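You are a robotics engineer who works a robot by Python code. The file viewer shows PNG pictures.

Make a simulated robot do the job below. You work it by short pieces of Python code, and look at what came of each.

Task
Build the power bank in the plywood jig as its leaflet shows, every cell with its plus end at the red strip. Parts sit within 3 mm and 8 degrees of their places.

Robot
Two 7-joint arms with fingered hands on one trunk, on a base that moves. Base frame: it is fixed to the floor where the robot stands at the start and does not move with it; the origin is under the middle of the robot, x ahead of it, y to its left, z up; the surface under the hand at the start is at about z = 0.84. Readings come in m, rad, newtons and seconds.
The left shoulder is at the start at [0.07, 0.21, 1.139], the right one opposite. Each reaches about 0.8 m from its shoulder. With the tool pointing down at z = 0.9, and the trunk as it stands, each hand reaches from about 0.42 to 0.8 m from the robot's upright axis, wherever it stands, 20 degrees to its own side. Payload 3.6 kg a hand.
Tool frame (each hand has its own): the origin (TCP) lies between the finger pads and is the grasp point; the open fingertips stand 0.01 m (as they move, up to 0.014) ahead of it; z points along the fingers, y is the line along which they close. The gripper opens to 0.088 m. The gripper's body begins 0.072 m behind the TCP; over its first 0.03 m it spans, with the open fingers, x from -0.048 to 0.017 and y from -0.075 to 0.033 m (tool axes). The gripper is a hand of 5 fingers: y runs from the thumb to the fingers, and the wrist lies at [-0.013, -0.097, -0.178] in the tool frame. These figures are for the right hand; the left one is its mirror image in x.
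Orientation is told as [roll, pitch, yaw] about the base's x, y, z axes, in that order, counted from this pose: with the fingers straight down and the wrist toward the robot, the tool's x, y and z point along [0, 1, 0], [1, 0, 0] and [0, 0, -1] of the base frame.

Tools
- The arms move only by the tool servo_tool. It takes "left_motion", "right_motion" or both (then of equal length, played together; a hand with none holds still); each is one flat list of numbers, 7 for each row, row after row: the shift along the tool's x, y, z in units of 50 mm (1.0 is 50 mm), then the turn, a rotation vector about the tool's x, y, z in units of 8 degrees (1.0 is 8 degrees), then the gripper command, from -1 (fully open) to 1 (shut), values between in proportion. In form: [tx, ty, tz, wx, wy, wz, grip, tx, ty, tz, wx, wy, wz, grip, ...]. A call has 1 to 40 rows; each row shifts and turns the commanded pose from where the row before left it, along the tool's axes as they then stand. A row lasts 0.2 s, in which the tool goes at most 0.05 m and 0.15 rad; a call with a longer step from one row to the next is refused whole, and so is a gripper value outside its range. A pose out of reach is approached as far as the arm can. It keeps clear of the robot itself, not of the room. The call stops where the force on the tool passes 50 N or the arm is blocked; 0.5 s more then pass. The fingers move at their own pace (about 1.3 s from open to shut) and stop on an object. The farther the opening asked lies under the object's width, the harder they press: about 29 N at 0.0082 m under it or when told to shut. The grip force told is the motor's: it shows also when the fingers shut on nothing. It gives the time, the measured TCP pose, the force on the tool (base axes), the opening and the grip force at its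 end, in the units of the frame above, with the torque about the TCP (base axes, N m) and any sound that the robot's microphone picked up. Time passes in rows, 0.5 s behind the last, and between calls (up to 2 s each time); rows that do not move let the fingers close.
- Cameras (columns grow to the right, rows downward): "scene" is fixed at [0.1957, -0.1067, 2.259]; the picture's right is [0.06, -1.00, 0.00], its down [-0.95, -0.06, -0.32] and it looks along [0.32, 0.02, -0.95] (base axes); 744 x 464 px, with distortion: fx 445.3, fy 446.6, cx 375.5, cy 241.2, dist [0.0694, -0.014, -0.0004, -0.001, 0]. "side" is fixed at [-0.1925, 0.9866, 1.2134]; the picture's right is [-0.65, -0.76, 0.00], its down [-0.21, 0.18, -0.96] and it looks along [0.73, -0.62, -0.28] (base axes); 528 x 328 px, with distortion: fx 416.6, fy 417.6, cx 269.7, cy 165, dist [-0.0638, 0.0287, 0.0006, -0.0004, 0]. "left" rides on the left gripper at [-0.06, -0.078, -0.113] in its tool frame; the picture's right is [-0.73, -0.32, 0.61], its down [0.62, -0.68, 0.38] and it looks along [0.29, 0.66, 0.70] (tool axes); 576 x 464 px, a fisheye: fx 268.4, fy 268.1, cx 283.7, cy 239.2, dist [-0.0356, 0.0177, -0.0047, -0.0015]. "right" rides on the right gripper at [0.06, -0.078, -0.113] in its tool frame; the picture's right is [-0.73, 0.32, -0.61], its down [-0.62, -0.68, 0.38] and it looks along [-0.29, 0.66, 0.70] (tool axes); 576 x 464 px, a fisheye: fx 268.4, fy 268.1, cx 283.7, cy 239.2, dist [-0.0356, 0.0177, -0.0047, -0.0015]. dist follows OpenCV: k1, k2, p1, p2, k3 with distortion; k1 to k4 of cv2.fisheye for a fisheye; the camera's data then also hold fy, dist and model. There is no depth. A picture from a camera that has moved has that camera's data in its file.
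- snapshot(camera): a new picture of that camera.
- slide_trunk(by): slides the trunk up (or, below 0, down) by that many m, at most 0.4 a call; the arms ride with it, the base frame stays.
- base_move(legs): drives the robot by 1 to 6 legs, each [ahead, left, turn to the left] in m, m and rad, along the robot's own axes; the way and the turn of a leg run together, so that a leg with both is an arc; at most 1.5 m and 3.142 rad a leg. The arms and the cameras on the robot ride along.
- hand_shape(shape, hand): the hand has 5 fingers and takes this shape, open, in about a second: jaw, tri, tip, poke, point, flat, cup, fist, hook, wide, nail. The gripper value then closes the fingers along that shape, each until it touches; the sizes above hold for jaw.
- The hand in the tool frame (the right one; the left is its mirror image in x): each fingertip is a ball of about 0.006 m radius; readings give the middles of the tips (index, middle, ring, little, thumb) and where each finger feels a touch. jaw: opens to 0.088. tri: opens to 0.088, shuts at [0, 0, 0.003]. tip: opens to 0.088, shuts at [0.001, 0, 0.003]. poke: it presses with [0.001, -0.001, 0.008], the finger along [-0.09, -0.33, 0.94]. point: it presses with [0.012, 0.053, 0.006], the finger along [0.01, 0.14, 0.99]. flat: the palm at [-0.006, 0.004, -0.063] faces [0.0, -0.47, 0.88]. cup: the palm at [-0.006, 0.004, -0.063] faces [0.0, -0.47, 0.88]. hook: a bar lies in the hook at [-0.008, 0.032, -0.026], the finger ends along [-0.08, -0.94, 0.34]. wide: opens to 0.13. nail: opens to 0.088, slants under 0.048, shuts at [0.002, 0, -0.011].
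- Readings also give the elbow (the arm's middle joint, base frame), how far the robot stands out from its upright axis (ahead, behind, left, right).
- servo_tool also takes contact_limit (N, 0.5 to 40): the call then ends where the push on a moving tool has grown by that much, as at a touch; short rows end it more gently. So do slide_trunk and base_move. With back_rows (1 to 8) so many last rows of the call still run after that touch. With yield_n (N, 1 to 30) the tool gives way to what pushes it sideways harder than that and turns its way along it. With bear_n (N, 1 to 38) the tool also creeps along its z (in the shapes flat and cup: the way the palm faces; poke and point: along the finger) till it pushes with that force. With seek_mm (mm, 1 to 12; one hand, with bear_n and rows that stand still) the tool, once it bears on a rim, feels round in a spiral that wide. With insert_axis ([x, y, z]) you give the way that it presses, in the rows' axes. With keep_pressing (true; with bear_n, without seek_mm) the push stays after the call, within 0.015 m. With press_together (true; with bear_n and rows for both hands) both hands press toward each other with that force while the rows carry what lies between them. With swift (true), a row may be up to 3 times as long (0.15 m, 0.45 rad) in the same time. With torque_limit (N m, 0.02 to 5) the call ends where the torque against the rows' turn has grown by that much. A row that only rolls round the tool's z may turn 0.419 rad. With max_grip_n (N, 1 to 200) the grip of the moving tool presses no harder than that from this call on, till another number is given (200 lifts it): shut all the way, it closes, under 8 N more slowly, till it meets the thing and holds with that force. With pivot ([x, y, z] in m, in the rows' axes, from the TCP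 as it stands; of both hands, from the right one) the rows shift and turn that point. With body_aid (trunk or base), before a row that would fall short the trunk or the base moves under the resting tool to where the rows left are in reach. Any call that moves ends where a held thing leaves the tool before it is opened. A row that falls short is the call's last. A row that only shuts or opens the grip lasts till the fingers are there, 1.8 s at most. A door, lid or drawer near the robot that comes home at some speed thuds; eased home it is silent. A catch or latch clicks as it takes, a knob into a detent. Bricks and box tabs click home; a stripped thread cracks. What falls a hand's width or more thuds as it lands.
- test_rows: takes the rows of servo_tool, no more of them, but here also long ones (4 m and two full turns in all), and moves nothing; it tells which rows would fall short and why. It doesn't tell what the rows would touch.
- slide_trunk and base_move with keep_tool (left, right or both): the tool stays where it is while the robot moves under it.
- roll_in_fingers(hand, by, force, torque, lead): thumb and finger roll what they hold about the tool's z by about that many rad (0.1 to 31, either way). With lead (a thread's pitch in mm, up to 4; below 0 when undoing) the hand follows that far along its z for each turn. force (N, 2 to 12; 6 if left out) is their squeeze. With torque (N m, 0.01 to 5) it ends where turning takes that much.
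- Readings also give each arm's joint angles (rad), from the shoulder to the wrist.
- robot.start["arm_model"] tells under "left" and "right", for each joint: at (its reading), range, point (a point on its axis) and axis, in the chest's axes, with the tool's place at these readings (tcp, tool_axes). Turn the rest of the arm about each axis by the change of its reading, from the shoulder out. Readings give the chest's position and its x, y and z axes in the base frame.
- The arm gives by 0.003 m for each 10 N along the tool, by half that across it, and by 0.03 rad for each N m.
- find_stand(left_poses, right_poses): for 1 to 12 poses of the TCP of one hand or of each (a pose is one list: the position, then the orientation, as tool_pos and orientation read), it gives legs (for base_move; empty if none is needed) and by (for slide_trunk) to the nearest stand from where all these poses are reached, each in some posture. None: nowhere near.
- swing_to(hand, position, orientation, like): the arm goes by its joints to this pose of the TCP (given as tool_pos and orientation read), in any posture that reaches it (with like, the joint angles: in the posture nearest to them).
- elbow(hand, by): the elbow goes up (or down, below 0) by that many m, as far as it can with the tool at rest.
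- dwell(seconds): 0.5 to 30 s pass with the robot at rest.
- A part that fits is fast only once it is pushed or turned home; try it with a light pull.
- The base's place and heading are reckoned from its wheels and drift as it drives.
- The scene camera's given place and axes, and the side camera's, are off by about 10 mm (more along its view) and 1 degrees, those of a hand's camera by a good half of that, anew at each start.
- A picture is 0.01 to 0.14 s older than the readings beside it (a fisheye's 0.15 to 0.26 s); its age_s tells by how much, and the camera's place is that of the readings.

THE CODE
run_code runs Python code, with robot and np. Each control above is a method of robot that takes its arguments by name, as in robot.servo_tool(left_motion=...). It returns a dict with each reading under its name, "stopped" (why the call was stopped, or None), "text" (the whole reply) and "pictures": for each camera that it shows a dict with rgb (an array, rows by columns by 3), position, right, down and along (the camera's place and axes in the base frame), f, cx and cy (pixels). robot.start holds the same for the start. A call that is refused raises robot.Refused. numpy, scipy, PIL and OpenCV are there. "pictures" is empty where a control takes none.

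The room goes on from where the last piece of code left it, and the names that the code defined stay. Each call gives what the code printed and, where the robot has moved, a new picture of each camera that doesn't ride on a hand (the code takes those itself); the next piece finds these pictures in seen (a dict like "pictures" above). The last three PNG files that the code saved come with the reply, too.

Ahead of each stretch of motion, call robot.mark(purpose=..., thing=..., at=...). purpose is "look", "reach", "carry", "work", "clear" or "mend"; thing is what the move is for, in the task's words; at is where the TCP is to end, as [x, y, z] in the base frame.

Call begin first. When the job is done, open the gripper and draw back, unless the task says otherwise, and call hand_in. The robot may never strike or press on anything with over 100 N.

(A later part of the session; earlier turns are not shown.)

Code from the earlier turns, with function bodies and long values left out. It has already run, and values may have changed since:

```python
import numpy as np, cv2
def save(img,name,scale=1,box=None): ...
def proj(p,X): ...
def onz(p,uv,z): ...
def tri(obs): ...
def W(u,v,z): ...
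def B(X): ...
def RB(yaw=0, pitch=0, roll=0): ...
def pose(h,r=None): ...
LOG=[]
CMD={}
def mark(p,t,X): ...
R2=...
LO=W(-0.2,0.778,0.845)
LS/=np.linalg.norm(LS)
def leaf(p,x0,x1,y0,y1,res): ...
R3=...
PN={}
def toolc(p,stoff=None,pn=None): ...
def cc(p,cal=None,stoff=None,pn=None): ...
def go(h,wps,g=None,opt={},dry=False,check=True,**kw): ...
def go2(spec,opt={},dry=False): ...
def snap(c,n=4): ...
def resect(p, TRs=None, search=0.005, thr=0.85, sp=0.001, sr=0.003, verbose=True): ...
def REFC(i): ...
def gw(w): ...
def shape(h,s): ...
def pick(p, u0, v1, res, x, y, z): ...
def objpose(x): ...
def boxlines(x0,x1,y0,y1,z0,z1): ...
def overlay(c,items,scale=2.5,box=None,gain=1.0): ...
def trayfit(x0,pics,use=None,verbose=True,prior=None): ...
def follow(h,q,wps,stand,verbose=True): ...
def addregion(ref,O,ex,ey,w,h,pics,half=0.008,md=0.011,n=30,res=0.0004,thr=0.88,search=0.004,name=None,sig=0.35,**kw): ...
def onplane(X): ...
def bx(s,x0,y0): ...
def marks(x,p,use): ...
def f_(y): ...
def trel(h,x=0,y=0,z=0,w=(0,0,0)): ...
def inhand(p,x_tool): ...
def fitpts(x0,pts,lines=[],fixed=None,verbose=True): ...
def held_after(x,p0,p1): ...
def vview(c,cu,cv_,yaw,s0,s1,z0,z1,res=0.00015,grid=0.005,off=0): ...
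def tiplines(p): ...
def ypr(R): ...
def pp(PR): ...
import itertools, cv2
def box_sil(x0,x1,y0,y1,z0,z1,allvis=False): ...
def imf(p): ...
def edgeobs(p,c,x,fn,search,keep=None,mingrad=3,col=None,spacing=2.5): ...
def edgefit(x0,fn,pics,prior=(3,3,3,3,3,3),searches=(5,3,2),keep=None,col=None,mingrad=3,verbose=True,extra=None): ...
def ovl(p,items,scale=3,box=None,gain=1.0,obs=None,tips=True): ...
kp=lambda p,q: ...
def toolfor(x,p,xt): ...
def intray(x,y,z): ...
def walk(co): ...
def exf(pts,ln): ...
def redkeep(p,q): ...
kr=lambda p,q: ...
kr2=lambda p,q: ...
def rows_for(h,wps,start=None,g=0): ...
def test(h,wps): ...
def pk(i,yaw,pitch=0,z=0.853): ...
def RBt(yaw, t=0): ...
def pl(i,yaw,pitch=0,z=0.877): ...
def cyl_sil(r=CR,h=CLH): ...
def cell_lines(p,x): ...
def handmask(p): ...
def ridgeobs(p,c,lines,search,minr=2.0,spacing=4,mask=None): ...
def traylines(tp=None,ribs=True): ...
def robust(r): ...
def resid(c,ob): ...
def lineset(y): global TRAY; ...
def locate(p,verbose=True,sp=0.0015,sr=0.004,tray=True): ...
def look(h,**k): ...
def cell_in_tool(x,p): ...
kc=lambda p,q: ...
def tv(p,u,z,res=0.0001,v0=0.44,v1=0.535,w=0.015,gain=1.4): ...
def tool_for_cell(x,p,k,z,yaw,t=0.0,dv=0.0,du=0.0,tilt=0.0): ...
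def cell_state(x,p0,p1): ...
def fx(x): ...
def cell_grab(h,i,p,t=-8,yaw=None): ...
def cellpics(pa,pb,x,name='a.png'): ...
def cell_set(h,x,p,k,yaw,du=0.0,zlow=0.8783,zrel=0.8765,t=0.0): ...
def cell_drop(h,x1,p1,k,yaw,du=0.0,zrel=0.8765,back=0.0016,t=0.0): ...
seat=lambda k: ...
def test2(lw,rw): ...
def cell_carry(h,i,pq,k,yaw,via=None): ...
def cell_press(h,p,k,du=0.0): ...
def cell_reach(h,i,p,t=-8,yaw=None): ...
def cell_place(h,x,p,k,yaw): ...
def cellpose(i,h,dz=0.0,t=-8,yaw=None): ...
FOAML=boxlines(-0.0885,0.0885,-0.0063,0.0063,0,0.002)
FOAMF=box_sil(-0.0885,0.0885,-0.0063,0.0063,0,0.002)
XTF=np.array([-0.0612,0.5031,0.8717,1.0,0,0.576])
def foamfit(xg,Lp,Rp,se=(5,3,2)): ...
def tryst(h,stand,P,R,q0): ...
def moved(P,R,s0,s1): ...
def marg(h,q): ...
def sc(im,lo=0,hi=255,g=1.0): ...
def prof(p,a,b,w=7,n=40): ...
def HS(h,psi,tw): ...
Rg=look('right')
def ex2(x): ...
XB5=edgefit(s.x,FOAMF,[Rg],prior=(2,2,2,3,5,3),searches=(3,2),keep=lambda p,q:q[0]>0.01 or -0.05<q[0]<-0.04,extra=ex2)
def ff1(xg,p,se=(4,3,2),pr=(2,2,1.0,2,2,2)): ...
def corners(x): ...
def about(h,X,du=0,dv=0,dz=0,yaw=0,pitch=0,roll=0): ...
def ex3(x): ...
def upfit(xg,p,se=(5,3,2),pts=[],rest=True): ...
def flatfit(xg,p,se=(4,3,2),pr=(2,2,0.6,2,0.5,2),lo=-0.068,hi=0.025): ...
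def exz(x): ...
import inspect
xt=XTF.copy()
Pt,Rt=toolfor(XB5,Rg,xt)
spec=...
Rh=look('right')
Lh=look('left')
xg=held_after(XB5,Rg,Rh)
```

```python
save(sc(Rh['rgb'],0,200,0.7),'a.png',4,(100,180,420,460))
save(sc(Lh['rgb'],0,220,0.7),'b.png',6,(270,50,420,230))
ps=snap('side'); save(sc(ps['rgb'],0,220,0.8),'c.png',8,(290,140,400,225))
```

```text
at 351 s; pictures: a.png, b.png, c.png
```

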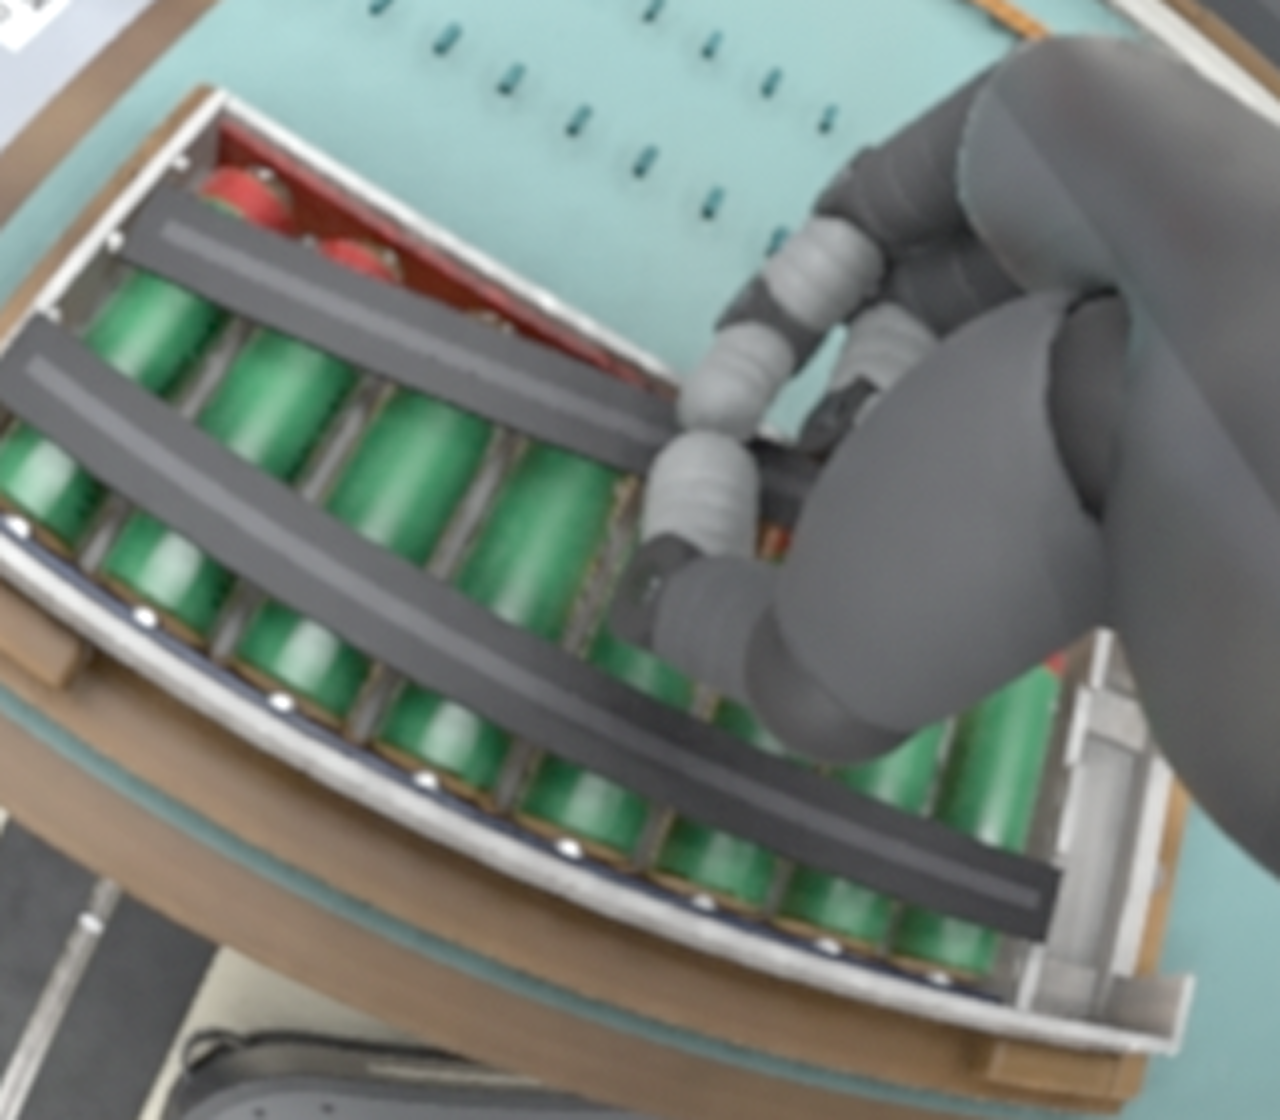

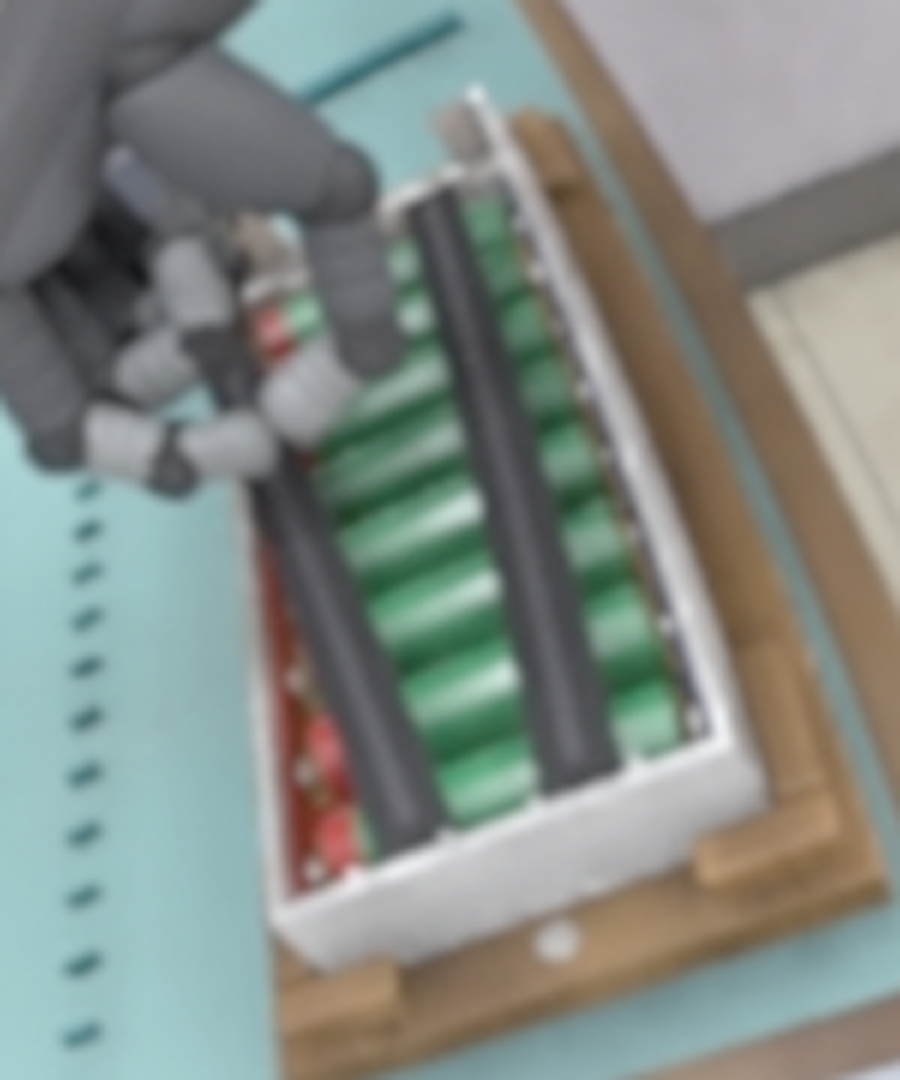

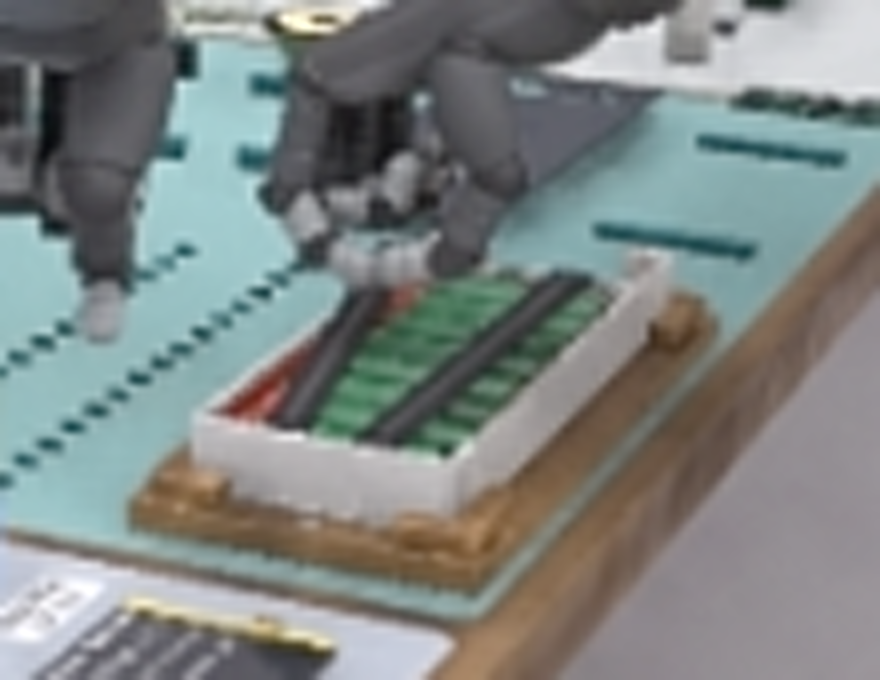

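```python
import linecache
ks=[k for k in linecache.cache if k.startswith('<')]
print(len(ks),ks[-5:])
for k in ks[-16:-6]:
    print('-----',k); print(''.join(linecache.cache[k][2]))
```

```text
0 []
at 351 s; pictures: none, as the robot has not moved
```

```python
xg=np.array([-0.0615,0.5195,0.875,0,-1.5,11.0])
x=edgefit(xg,FOAMF,[Rh,Lh],prior=(3,4,2,4,2,3),searches=(5,4,3,2),keep=lambda p,q:q[0]<-0.02)
corners(x); XB6=x
save(ovl(Rh,[(objpose(x),FOAML,(0,255,0)),(objpose(XTF),FOAML,(255,0,255))],4,(100,180,420,460),1.5),'a.png')
save(ovl(Lh,[(objpose(x),FOAML,(0,255,0)),(objpose(XTF),FOAML,(255,0,255))],6,(270,50,420,230),1.3),'b.png')
```

```text
fit [-63.36 519.09 875.49   0.99  -1.24   9.92] sd [0.32 0.67 1.26 2.03 0.93 0.52] n [69, 27] med 0.12
  end -1 [array([-149.4,  497.6,  874.5]), array([-151.6,  510. ,  874.7])]
  end 1 [array([ 24.9, 528.1, 878.3]), array([ 22.7, 540.5, 878.5])]
at 351 s; pictures: a.png, b.png
```

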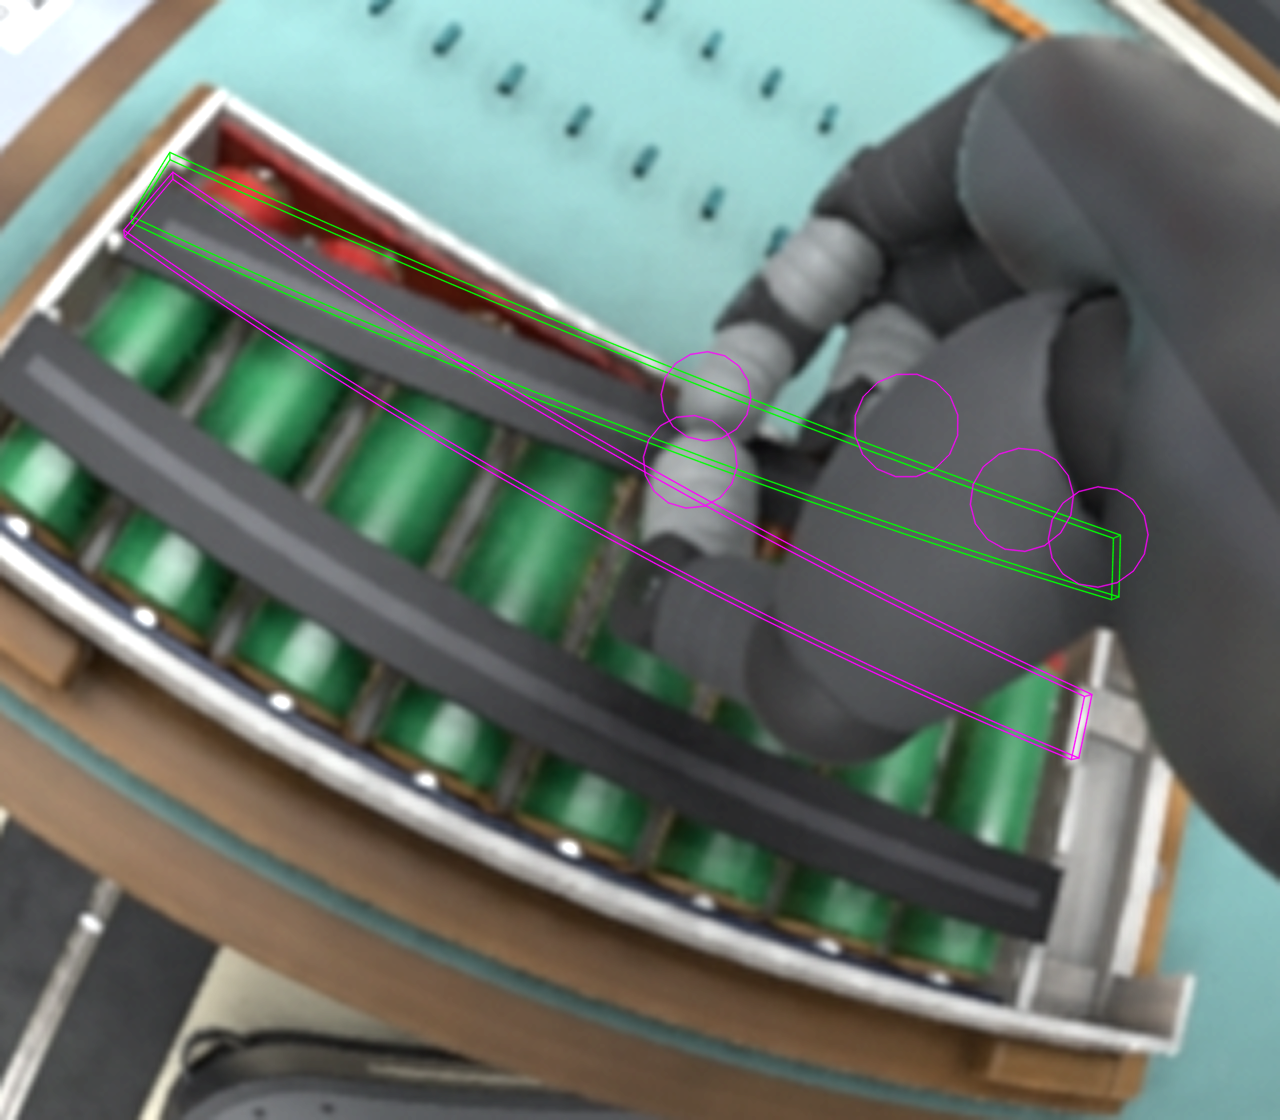

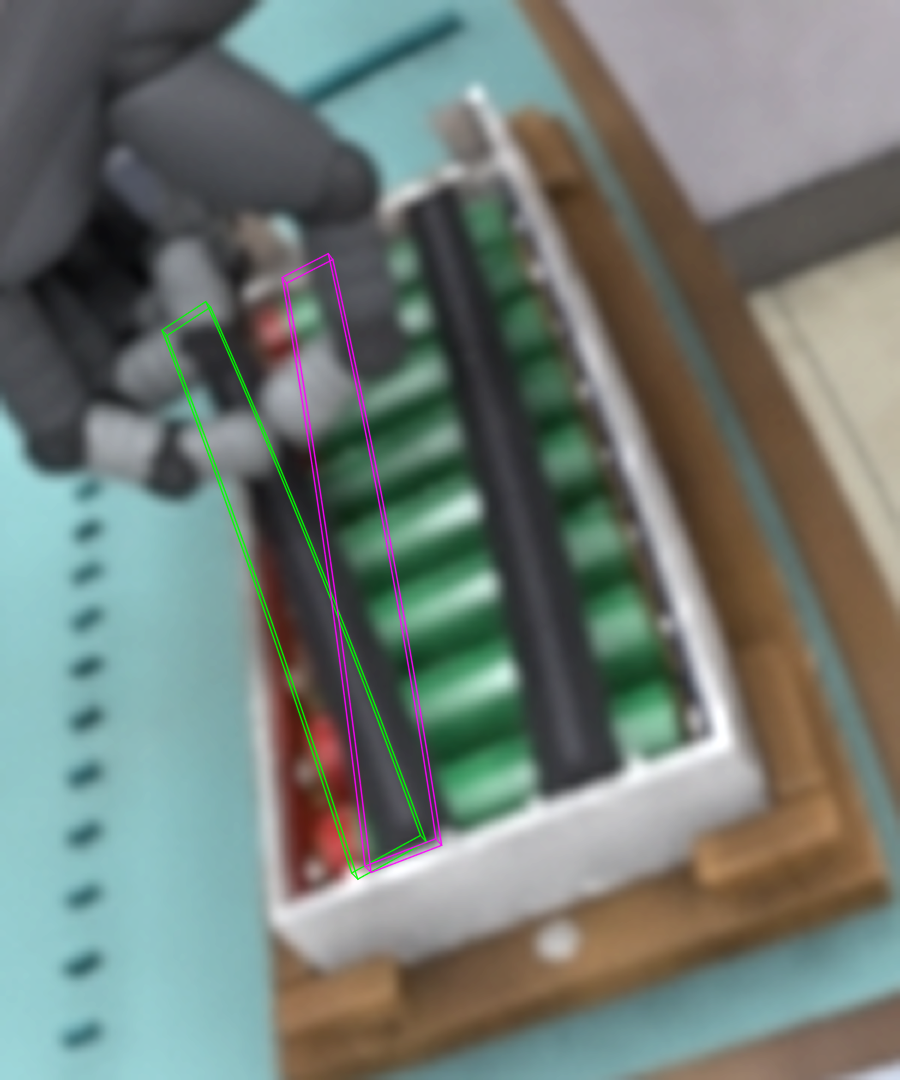

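```python
xg=np.array([-0.0630,0.5152,0.8735,0,-1.2,9.7])
x=edgefit(xg,FOAMF,[Rh,Lh],prior=(2,3,1.5,4,1.5,2),searches=(3,2,2),keep=lambda p,q:q[0]<-0.01)
corners(x); XB6=x
save(ovl(Rh,[(objpose(x),FOAML,(0,255,0)),(objpose(XTF),FOAML,(255,0,255))],4,(100,180,420,460),1.5),'a.png')
save(ovl(Lh,[(objpose(x),FOAML,(0,255,0)),(objpose(XTF),FOAML,(255,0,255))],6,(270,50,420,230),1.3),'b.png')
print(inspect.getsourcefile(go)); 
import sys; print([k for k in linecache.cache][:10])
```

```text
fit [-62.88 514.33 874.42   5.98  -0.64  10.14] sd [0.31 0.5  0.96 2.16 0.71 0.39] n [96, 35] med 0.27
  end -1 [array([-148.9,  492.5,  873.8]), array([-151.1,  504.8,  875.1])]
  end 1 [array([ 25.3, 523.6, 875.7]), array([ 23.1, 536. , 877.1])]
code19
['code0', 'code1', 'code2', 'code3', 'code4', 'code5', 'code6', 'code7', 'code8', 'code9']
at 351 s; pictures: a.png, b.png
```

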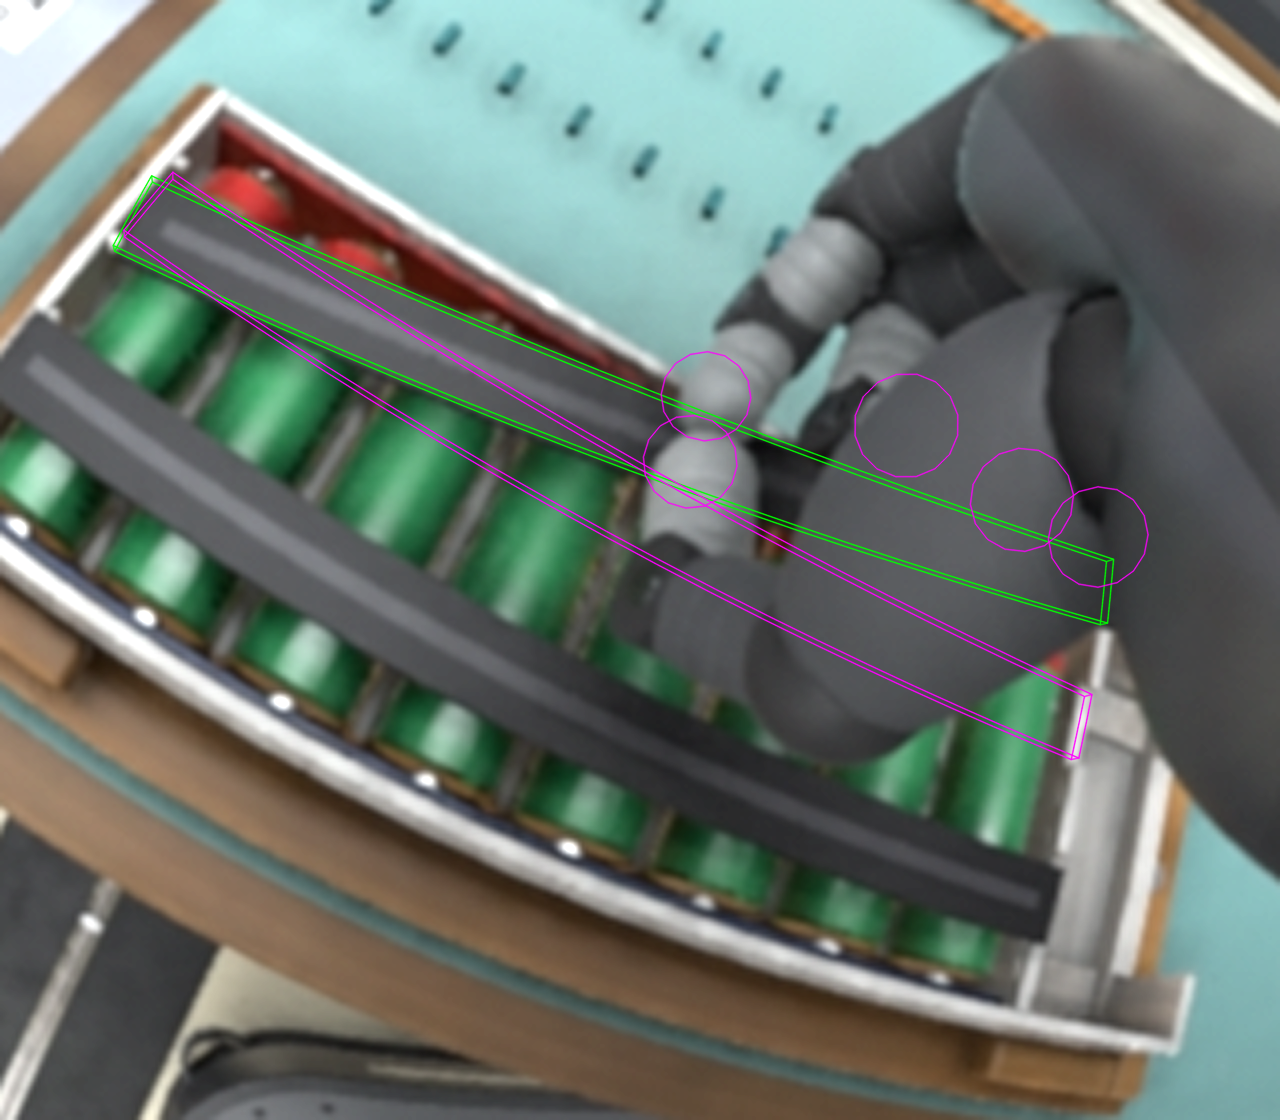

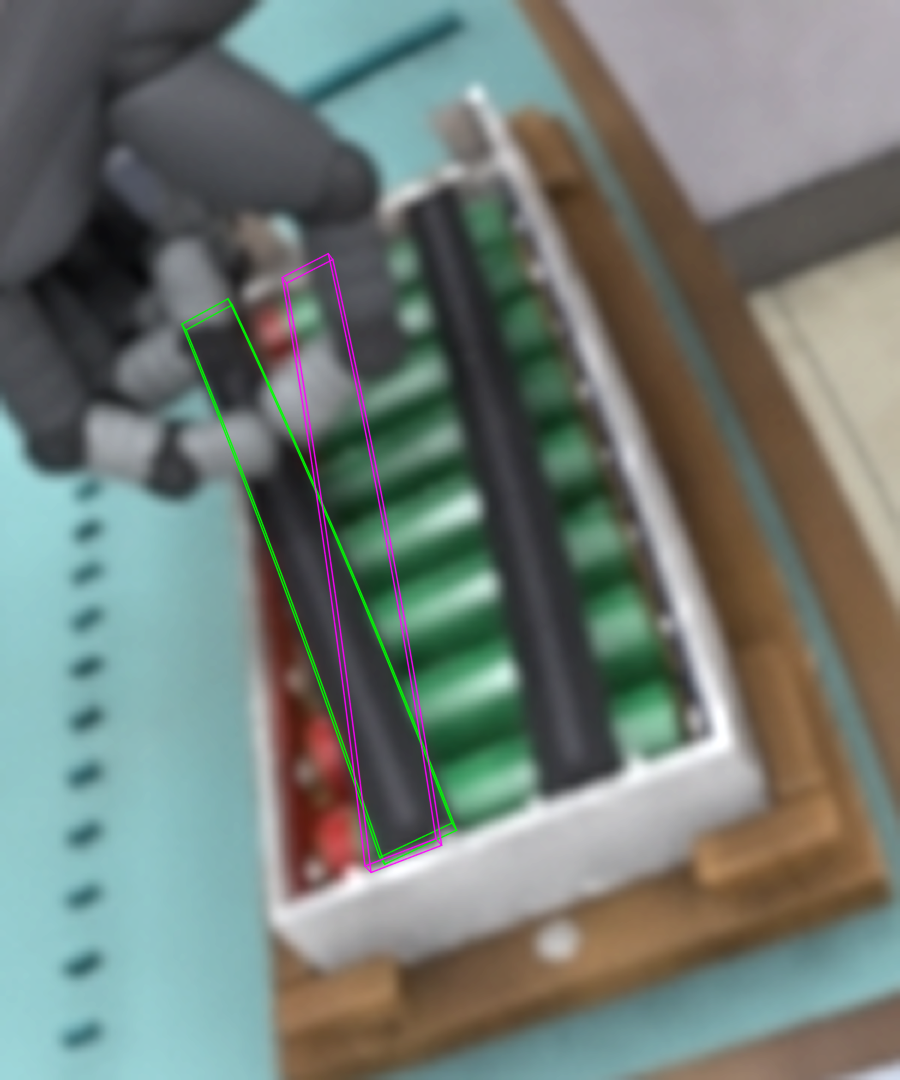

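```python
print(LO,LS)
im=leaf(cc(R2),0,0.42,0,0.32,0.0004); save(im,'a.png')
save(sc(R2['rgb'],10,230,0.9),'b.png',10,(110,10,270,130))
save(sc(R2['rgb'],10,230,0.9),'c.png',9,(185,65,355,205))
```

```text
[0.66267683 0.4540302  0.845     ] [0.44236885 0.16100909 0.8822618 ]
at 351 s; pictures: a.png, b.png, c.png
```

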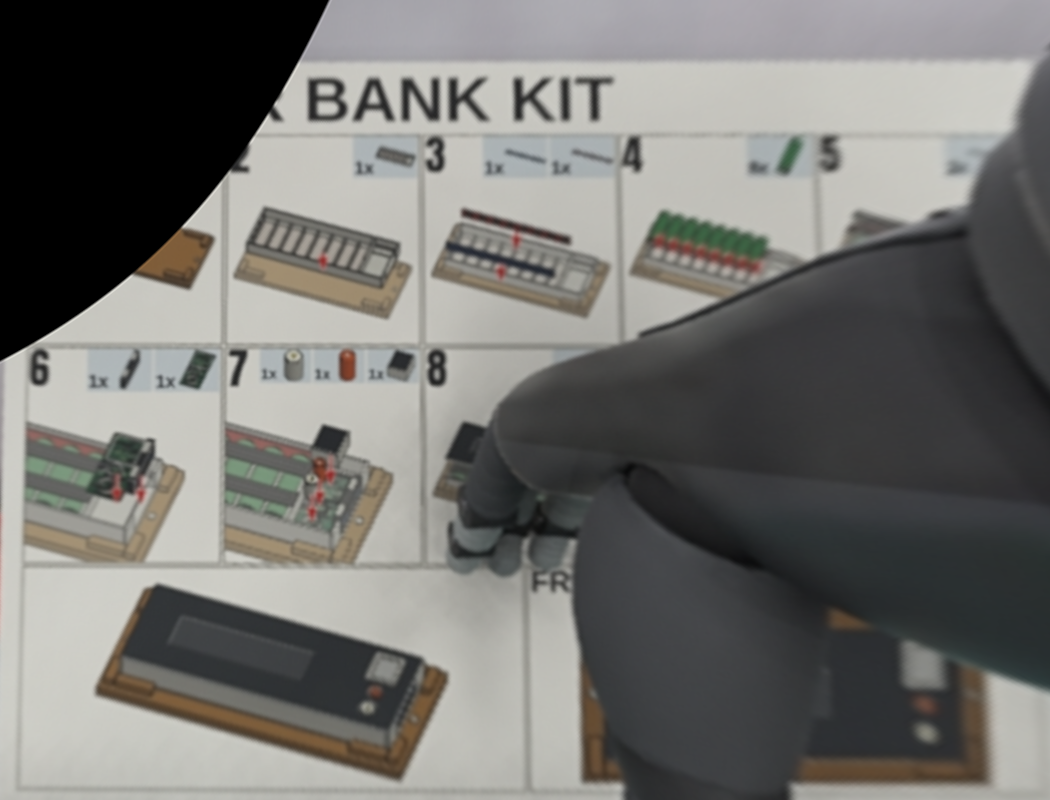

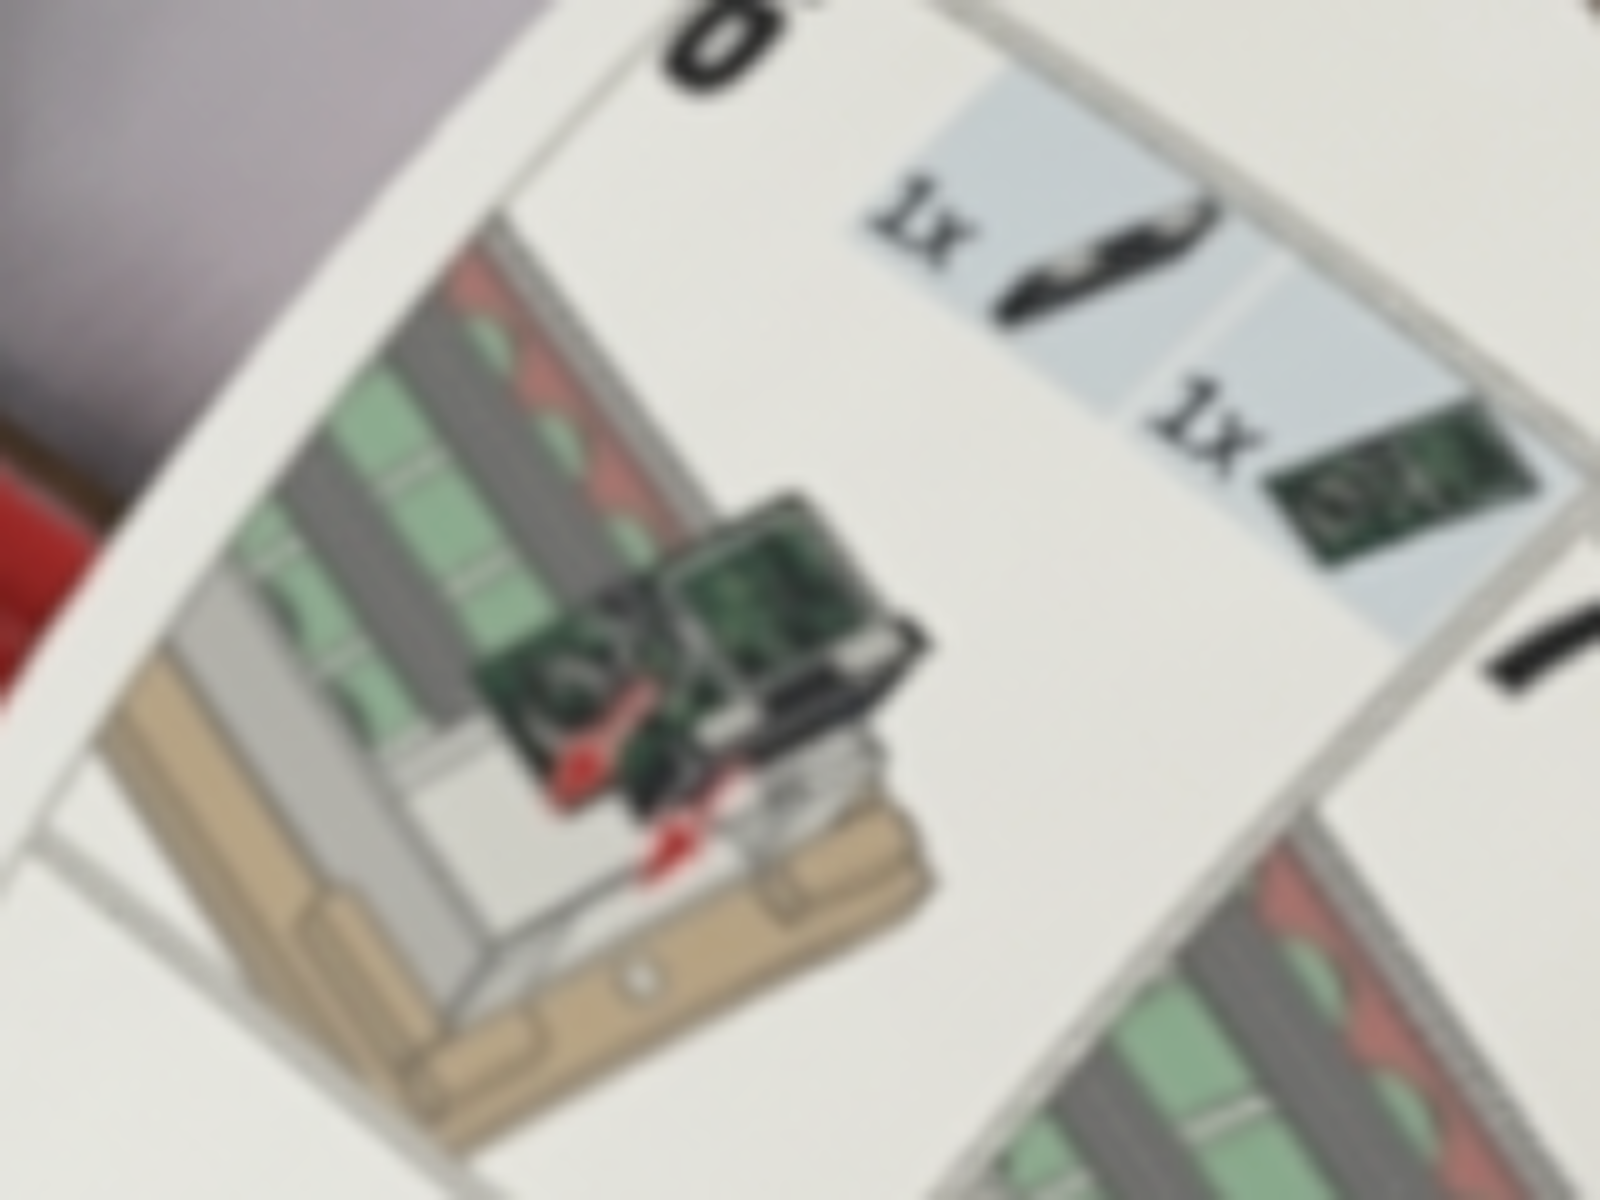

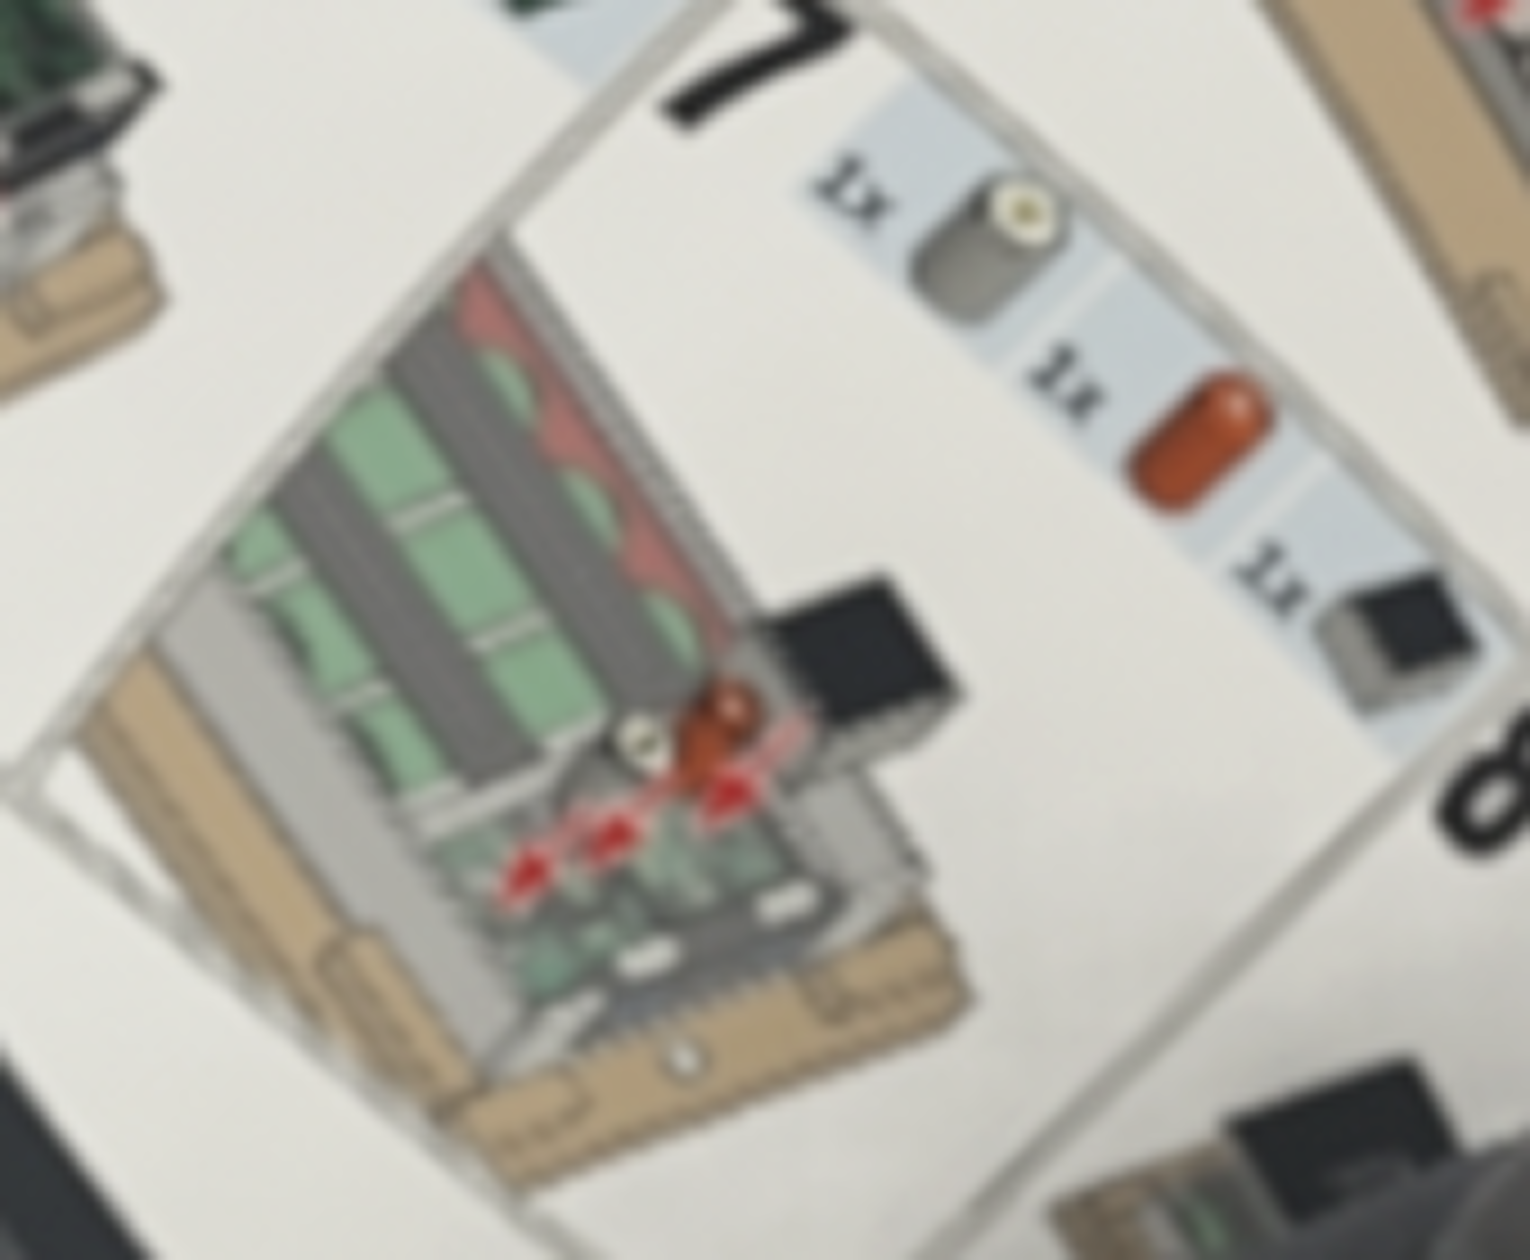

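```python
print(proj(cc(Rg),W(0.322,0.757,0.855)), proj(cc(R3),W(0.322,0.757,0.855)),proj(cc(LOG[129]),W(0.322,0.757,0.855)))
def crop(p,X,half,scale,lo=0,hi=230,g=0.8):
    c=np.round(np.ravel(proj(cc(p),X))).astype(int); box=(max(c[0]-half,0),max(c[1]-half,0),c[0]+half,c[1]+half)
    im=sc(p['rgb'],lo,hi,g)[box[1]:box[3],box[0]:box[2]]
    return cv2.resize(im,None,fx=scale,fy=scale,interpolation=cv2.INTER_CUBIC),box
X=W(0.322,0.757,0.852)
ims=[crop(p,X,40,8)[0] for p in (Rg,R3,LOG[129])]
print([i.shape for i in ims])
save(np.hstack([cv2.resize(i,(640,640)) for i in ims]),'a.png')
save(Rg['rgb'],'b.png',2)
im=leaf(cc(R2),0.005,0.175,0.09,0.185,0.00012); save(sc(im,10,230,0.9),'c.png')
```

```text
[266.7647248  215.21451195] [335.6560778  386.42312651] [378.94856093 368.59301641]
[(640, 640, 3), (640, 640, 3), (640, 640, 3)]
at 351 s; pictures: a.png, b.png, c.png
```

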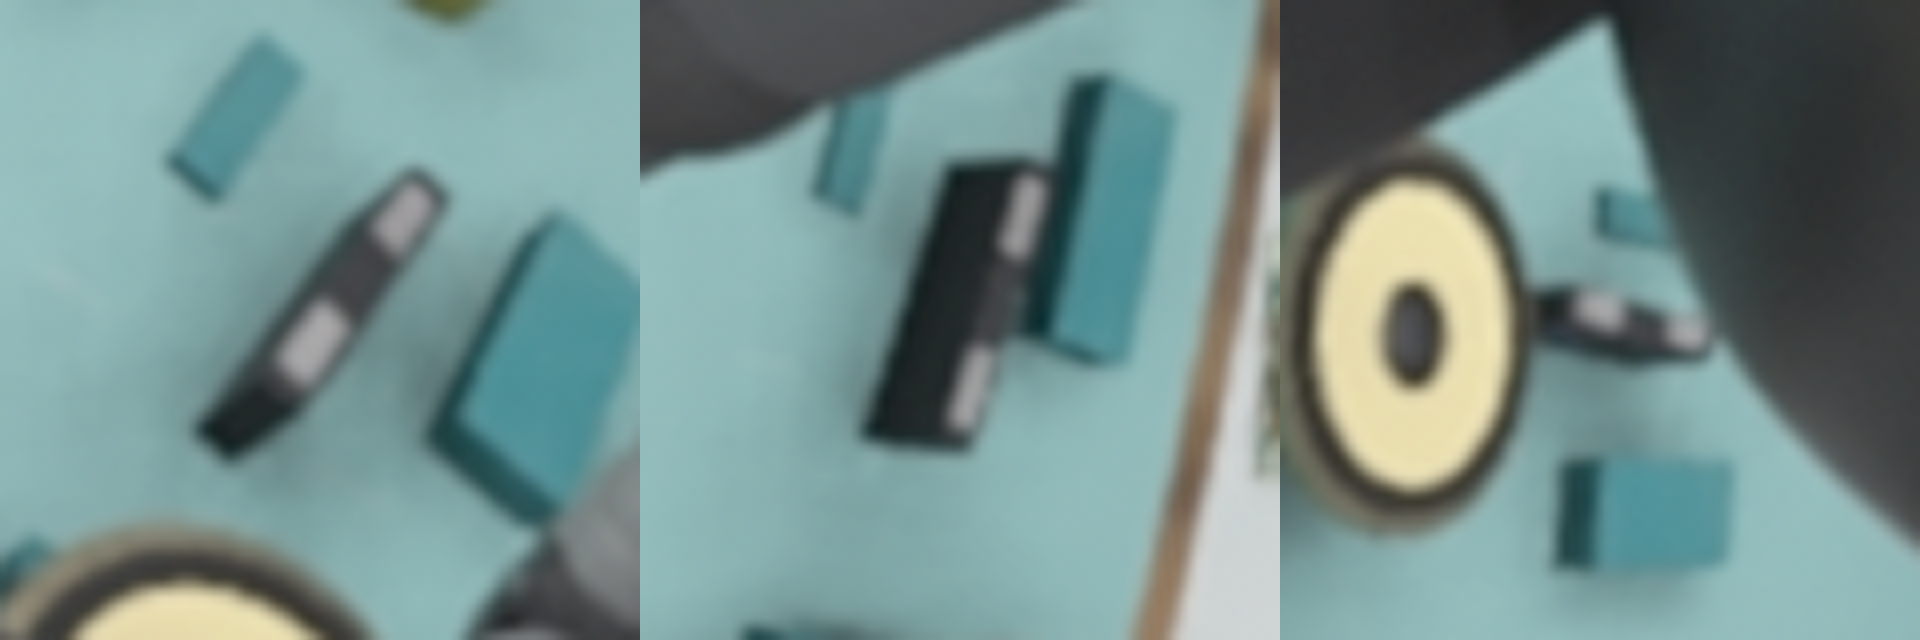

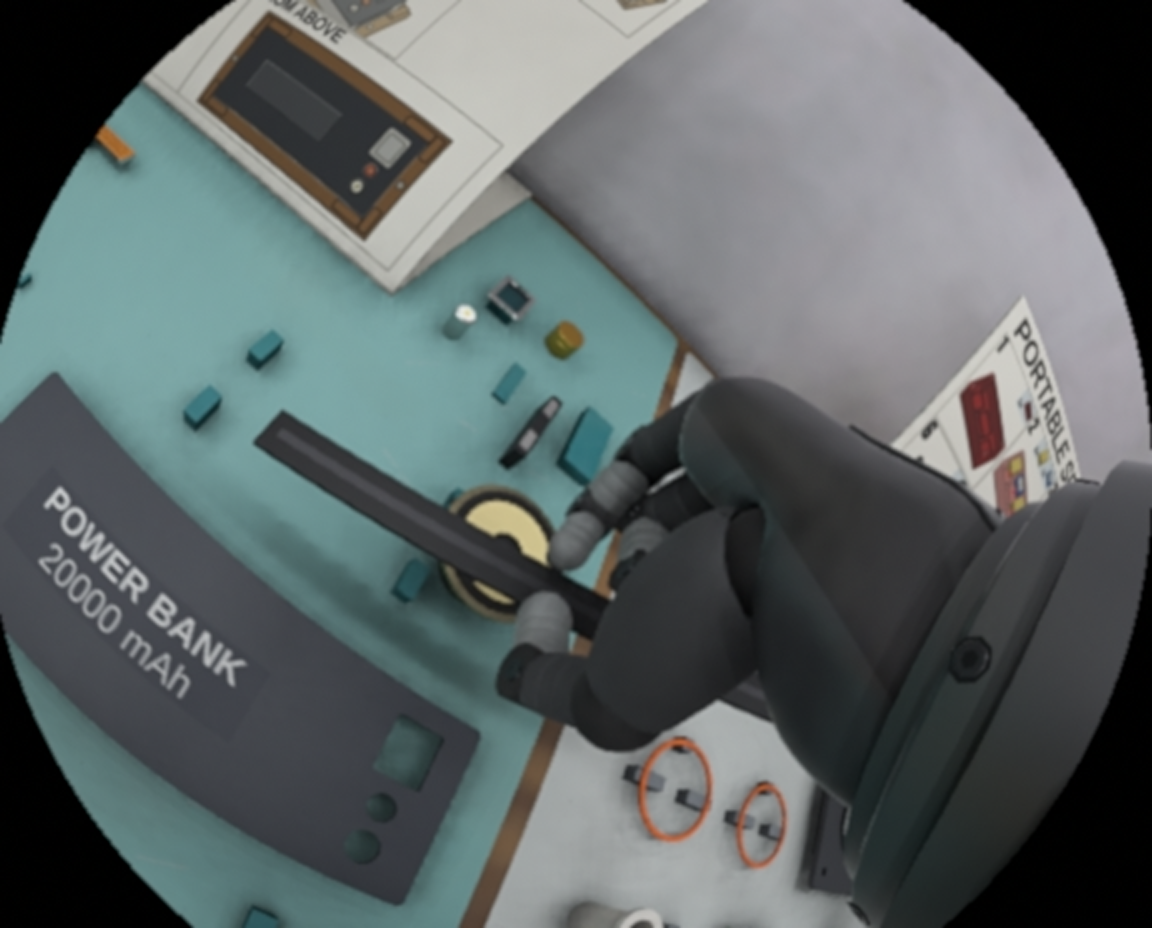

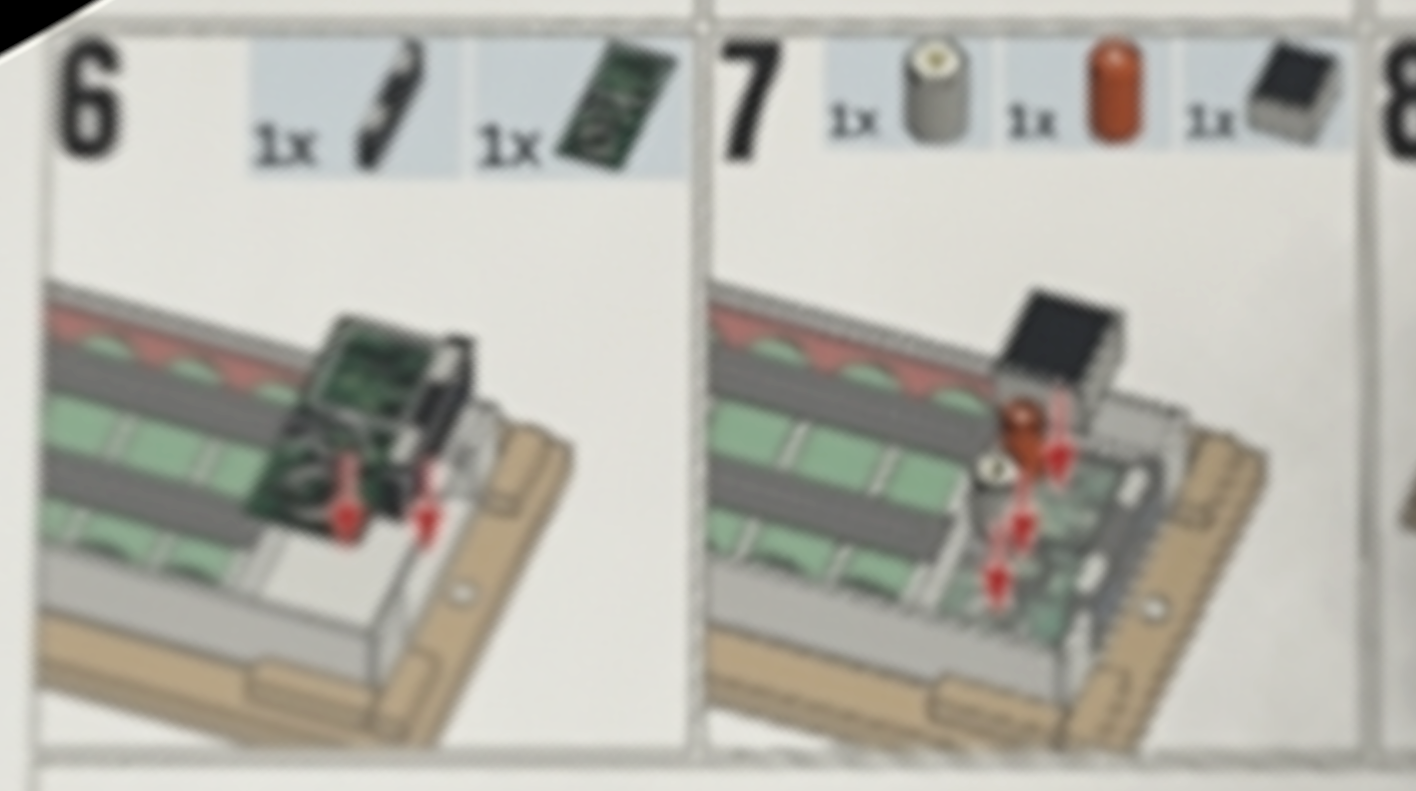

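```python
P129=LOG[129]
print([ (p['id'],p['id'] in PN,p['stand']) for p in (Rg,R3,P129)])
boxes=[crop(p,W(0.322,0.757,0.852),40,8)[1] for p in (Rg,R3,P129)]; print(boxes)
```

```text
[(216, True, 4), (5, True, 1), (129, True, 2)]
[(np.int64(225), np.int64(177), np.int64(305), np.int64(257)), (np.int64(294), np.int64(346), np.int64(374), np.int64(426)), (np.int64(337), np.int64(329), np.int64(417), np.int64(409))]
at 351 s; pictures: none, as the robot has not moved
```

```python
def bi(k): 
    f=bx(8,boxes[k][0],boxes[k][1]); return lambda x,y:f(x-640*k,y)
b0,b1,b2=bi(0),bi(1),bi(2)
C0,C1,C2=cc(Rg),cc(R3),cc(P129)
for nm,obs in [('port front',[(C0,b0(312,343)),(C1,b1(970,388)),(C2,b2(1600,311))]),('port back',[(C0,b0(404,214)),(C1,b1(1023,215)),(C2,b2(1688,332))]),
               ('bot FL',[(C0,b0(194,435)),(C1,b1(860,438))]),('top FR',[(C0,b0(300,410)),(C1,b1(970,451))]),('top BR',[(C0,b0(450,197)),(C1,b1(1055,166))])]:
    X,e=tri(obs); print(nm,np.round(B(X)*1000,1),e)
print(np.round(B(onz(C0,b0(232,463),0.841))*1000,1),np.round(B(onz(C0,b0(194,435),0.841))*1000,1),np.round(B(onz(C1,b1(947,163),0.841))*1000,1))
```

```text
port front [321.2 747.2 857.4] [array([0.3, 0.4]), array([-0. , -0.2]), array([ 0. , -0.3])]
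port back [322.7 775.3 857.8] [array([0.2, 0.2]), array([-0.1, -0. ]), array([ 0.1, -0.1])]
bot FL [318.1 737.6 841.6] [array([ 0., -0.]), array([-0.,  0.])]
top FR [323.7 737.7 858. ] [array([ 0.3, -0.1]), array([-0.2,  0.1])]
top BR [326.9 784.5 857.8] [array([ 0.4, -0.2]), array([-0.4,  0.1])]
[324.2 738.6 841. ] [318.2 738.1 841. ] [321.5 784.4 841. ]
at 351 s; pictures: none, as the robot has not moved
```

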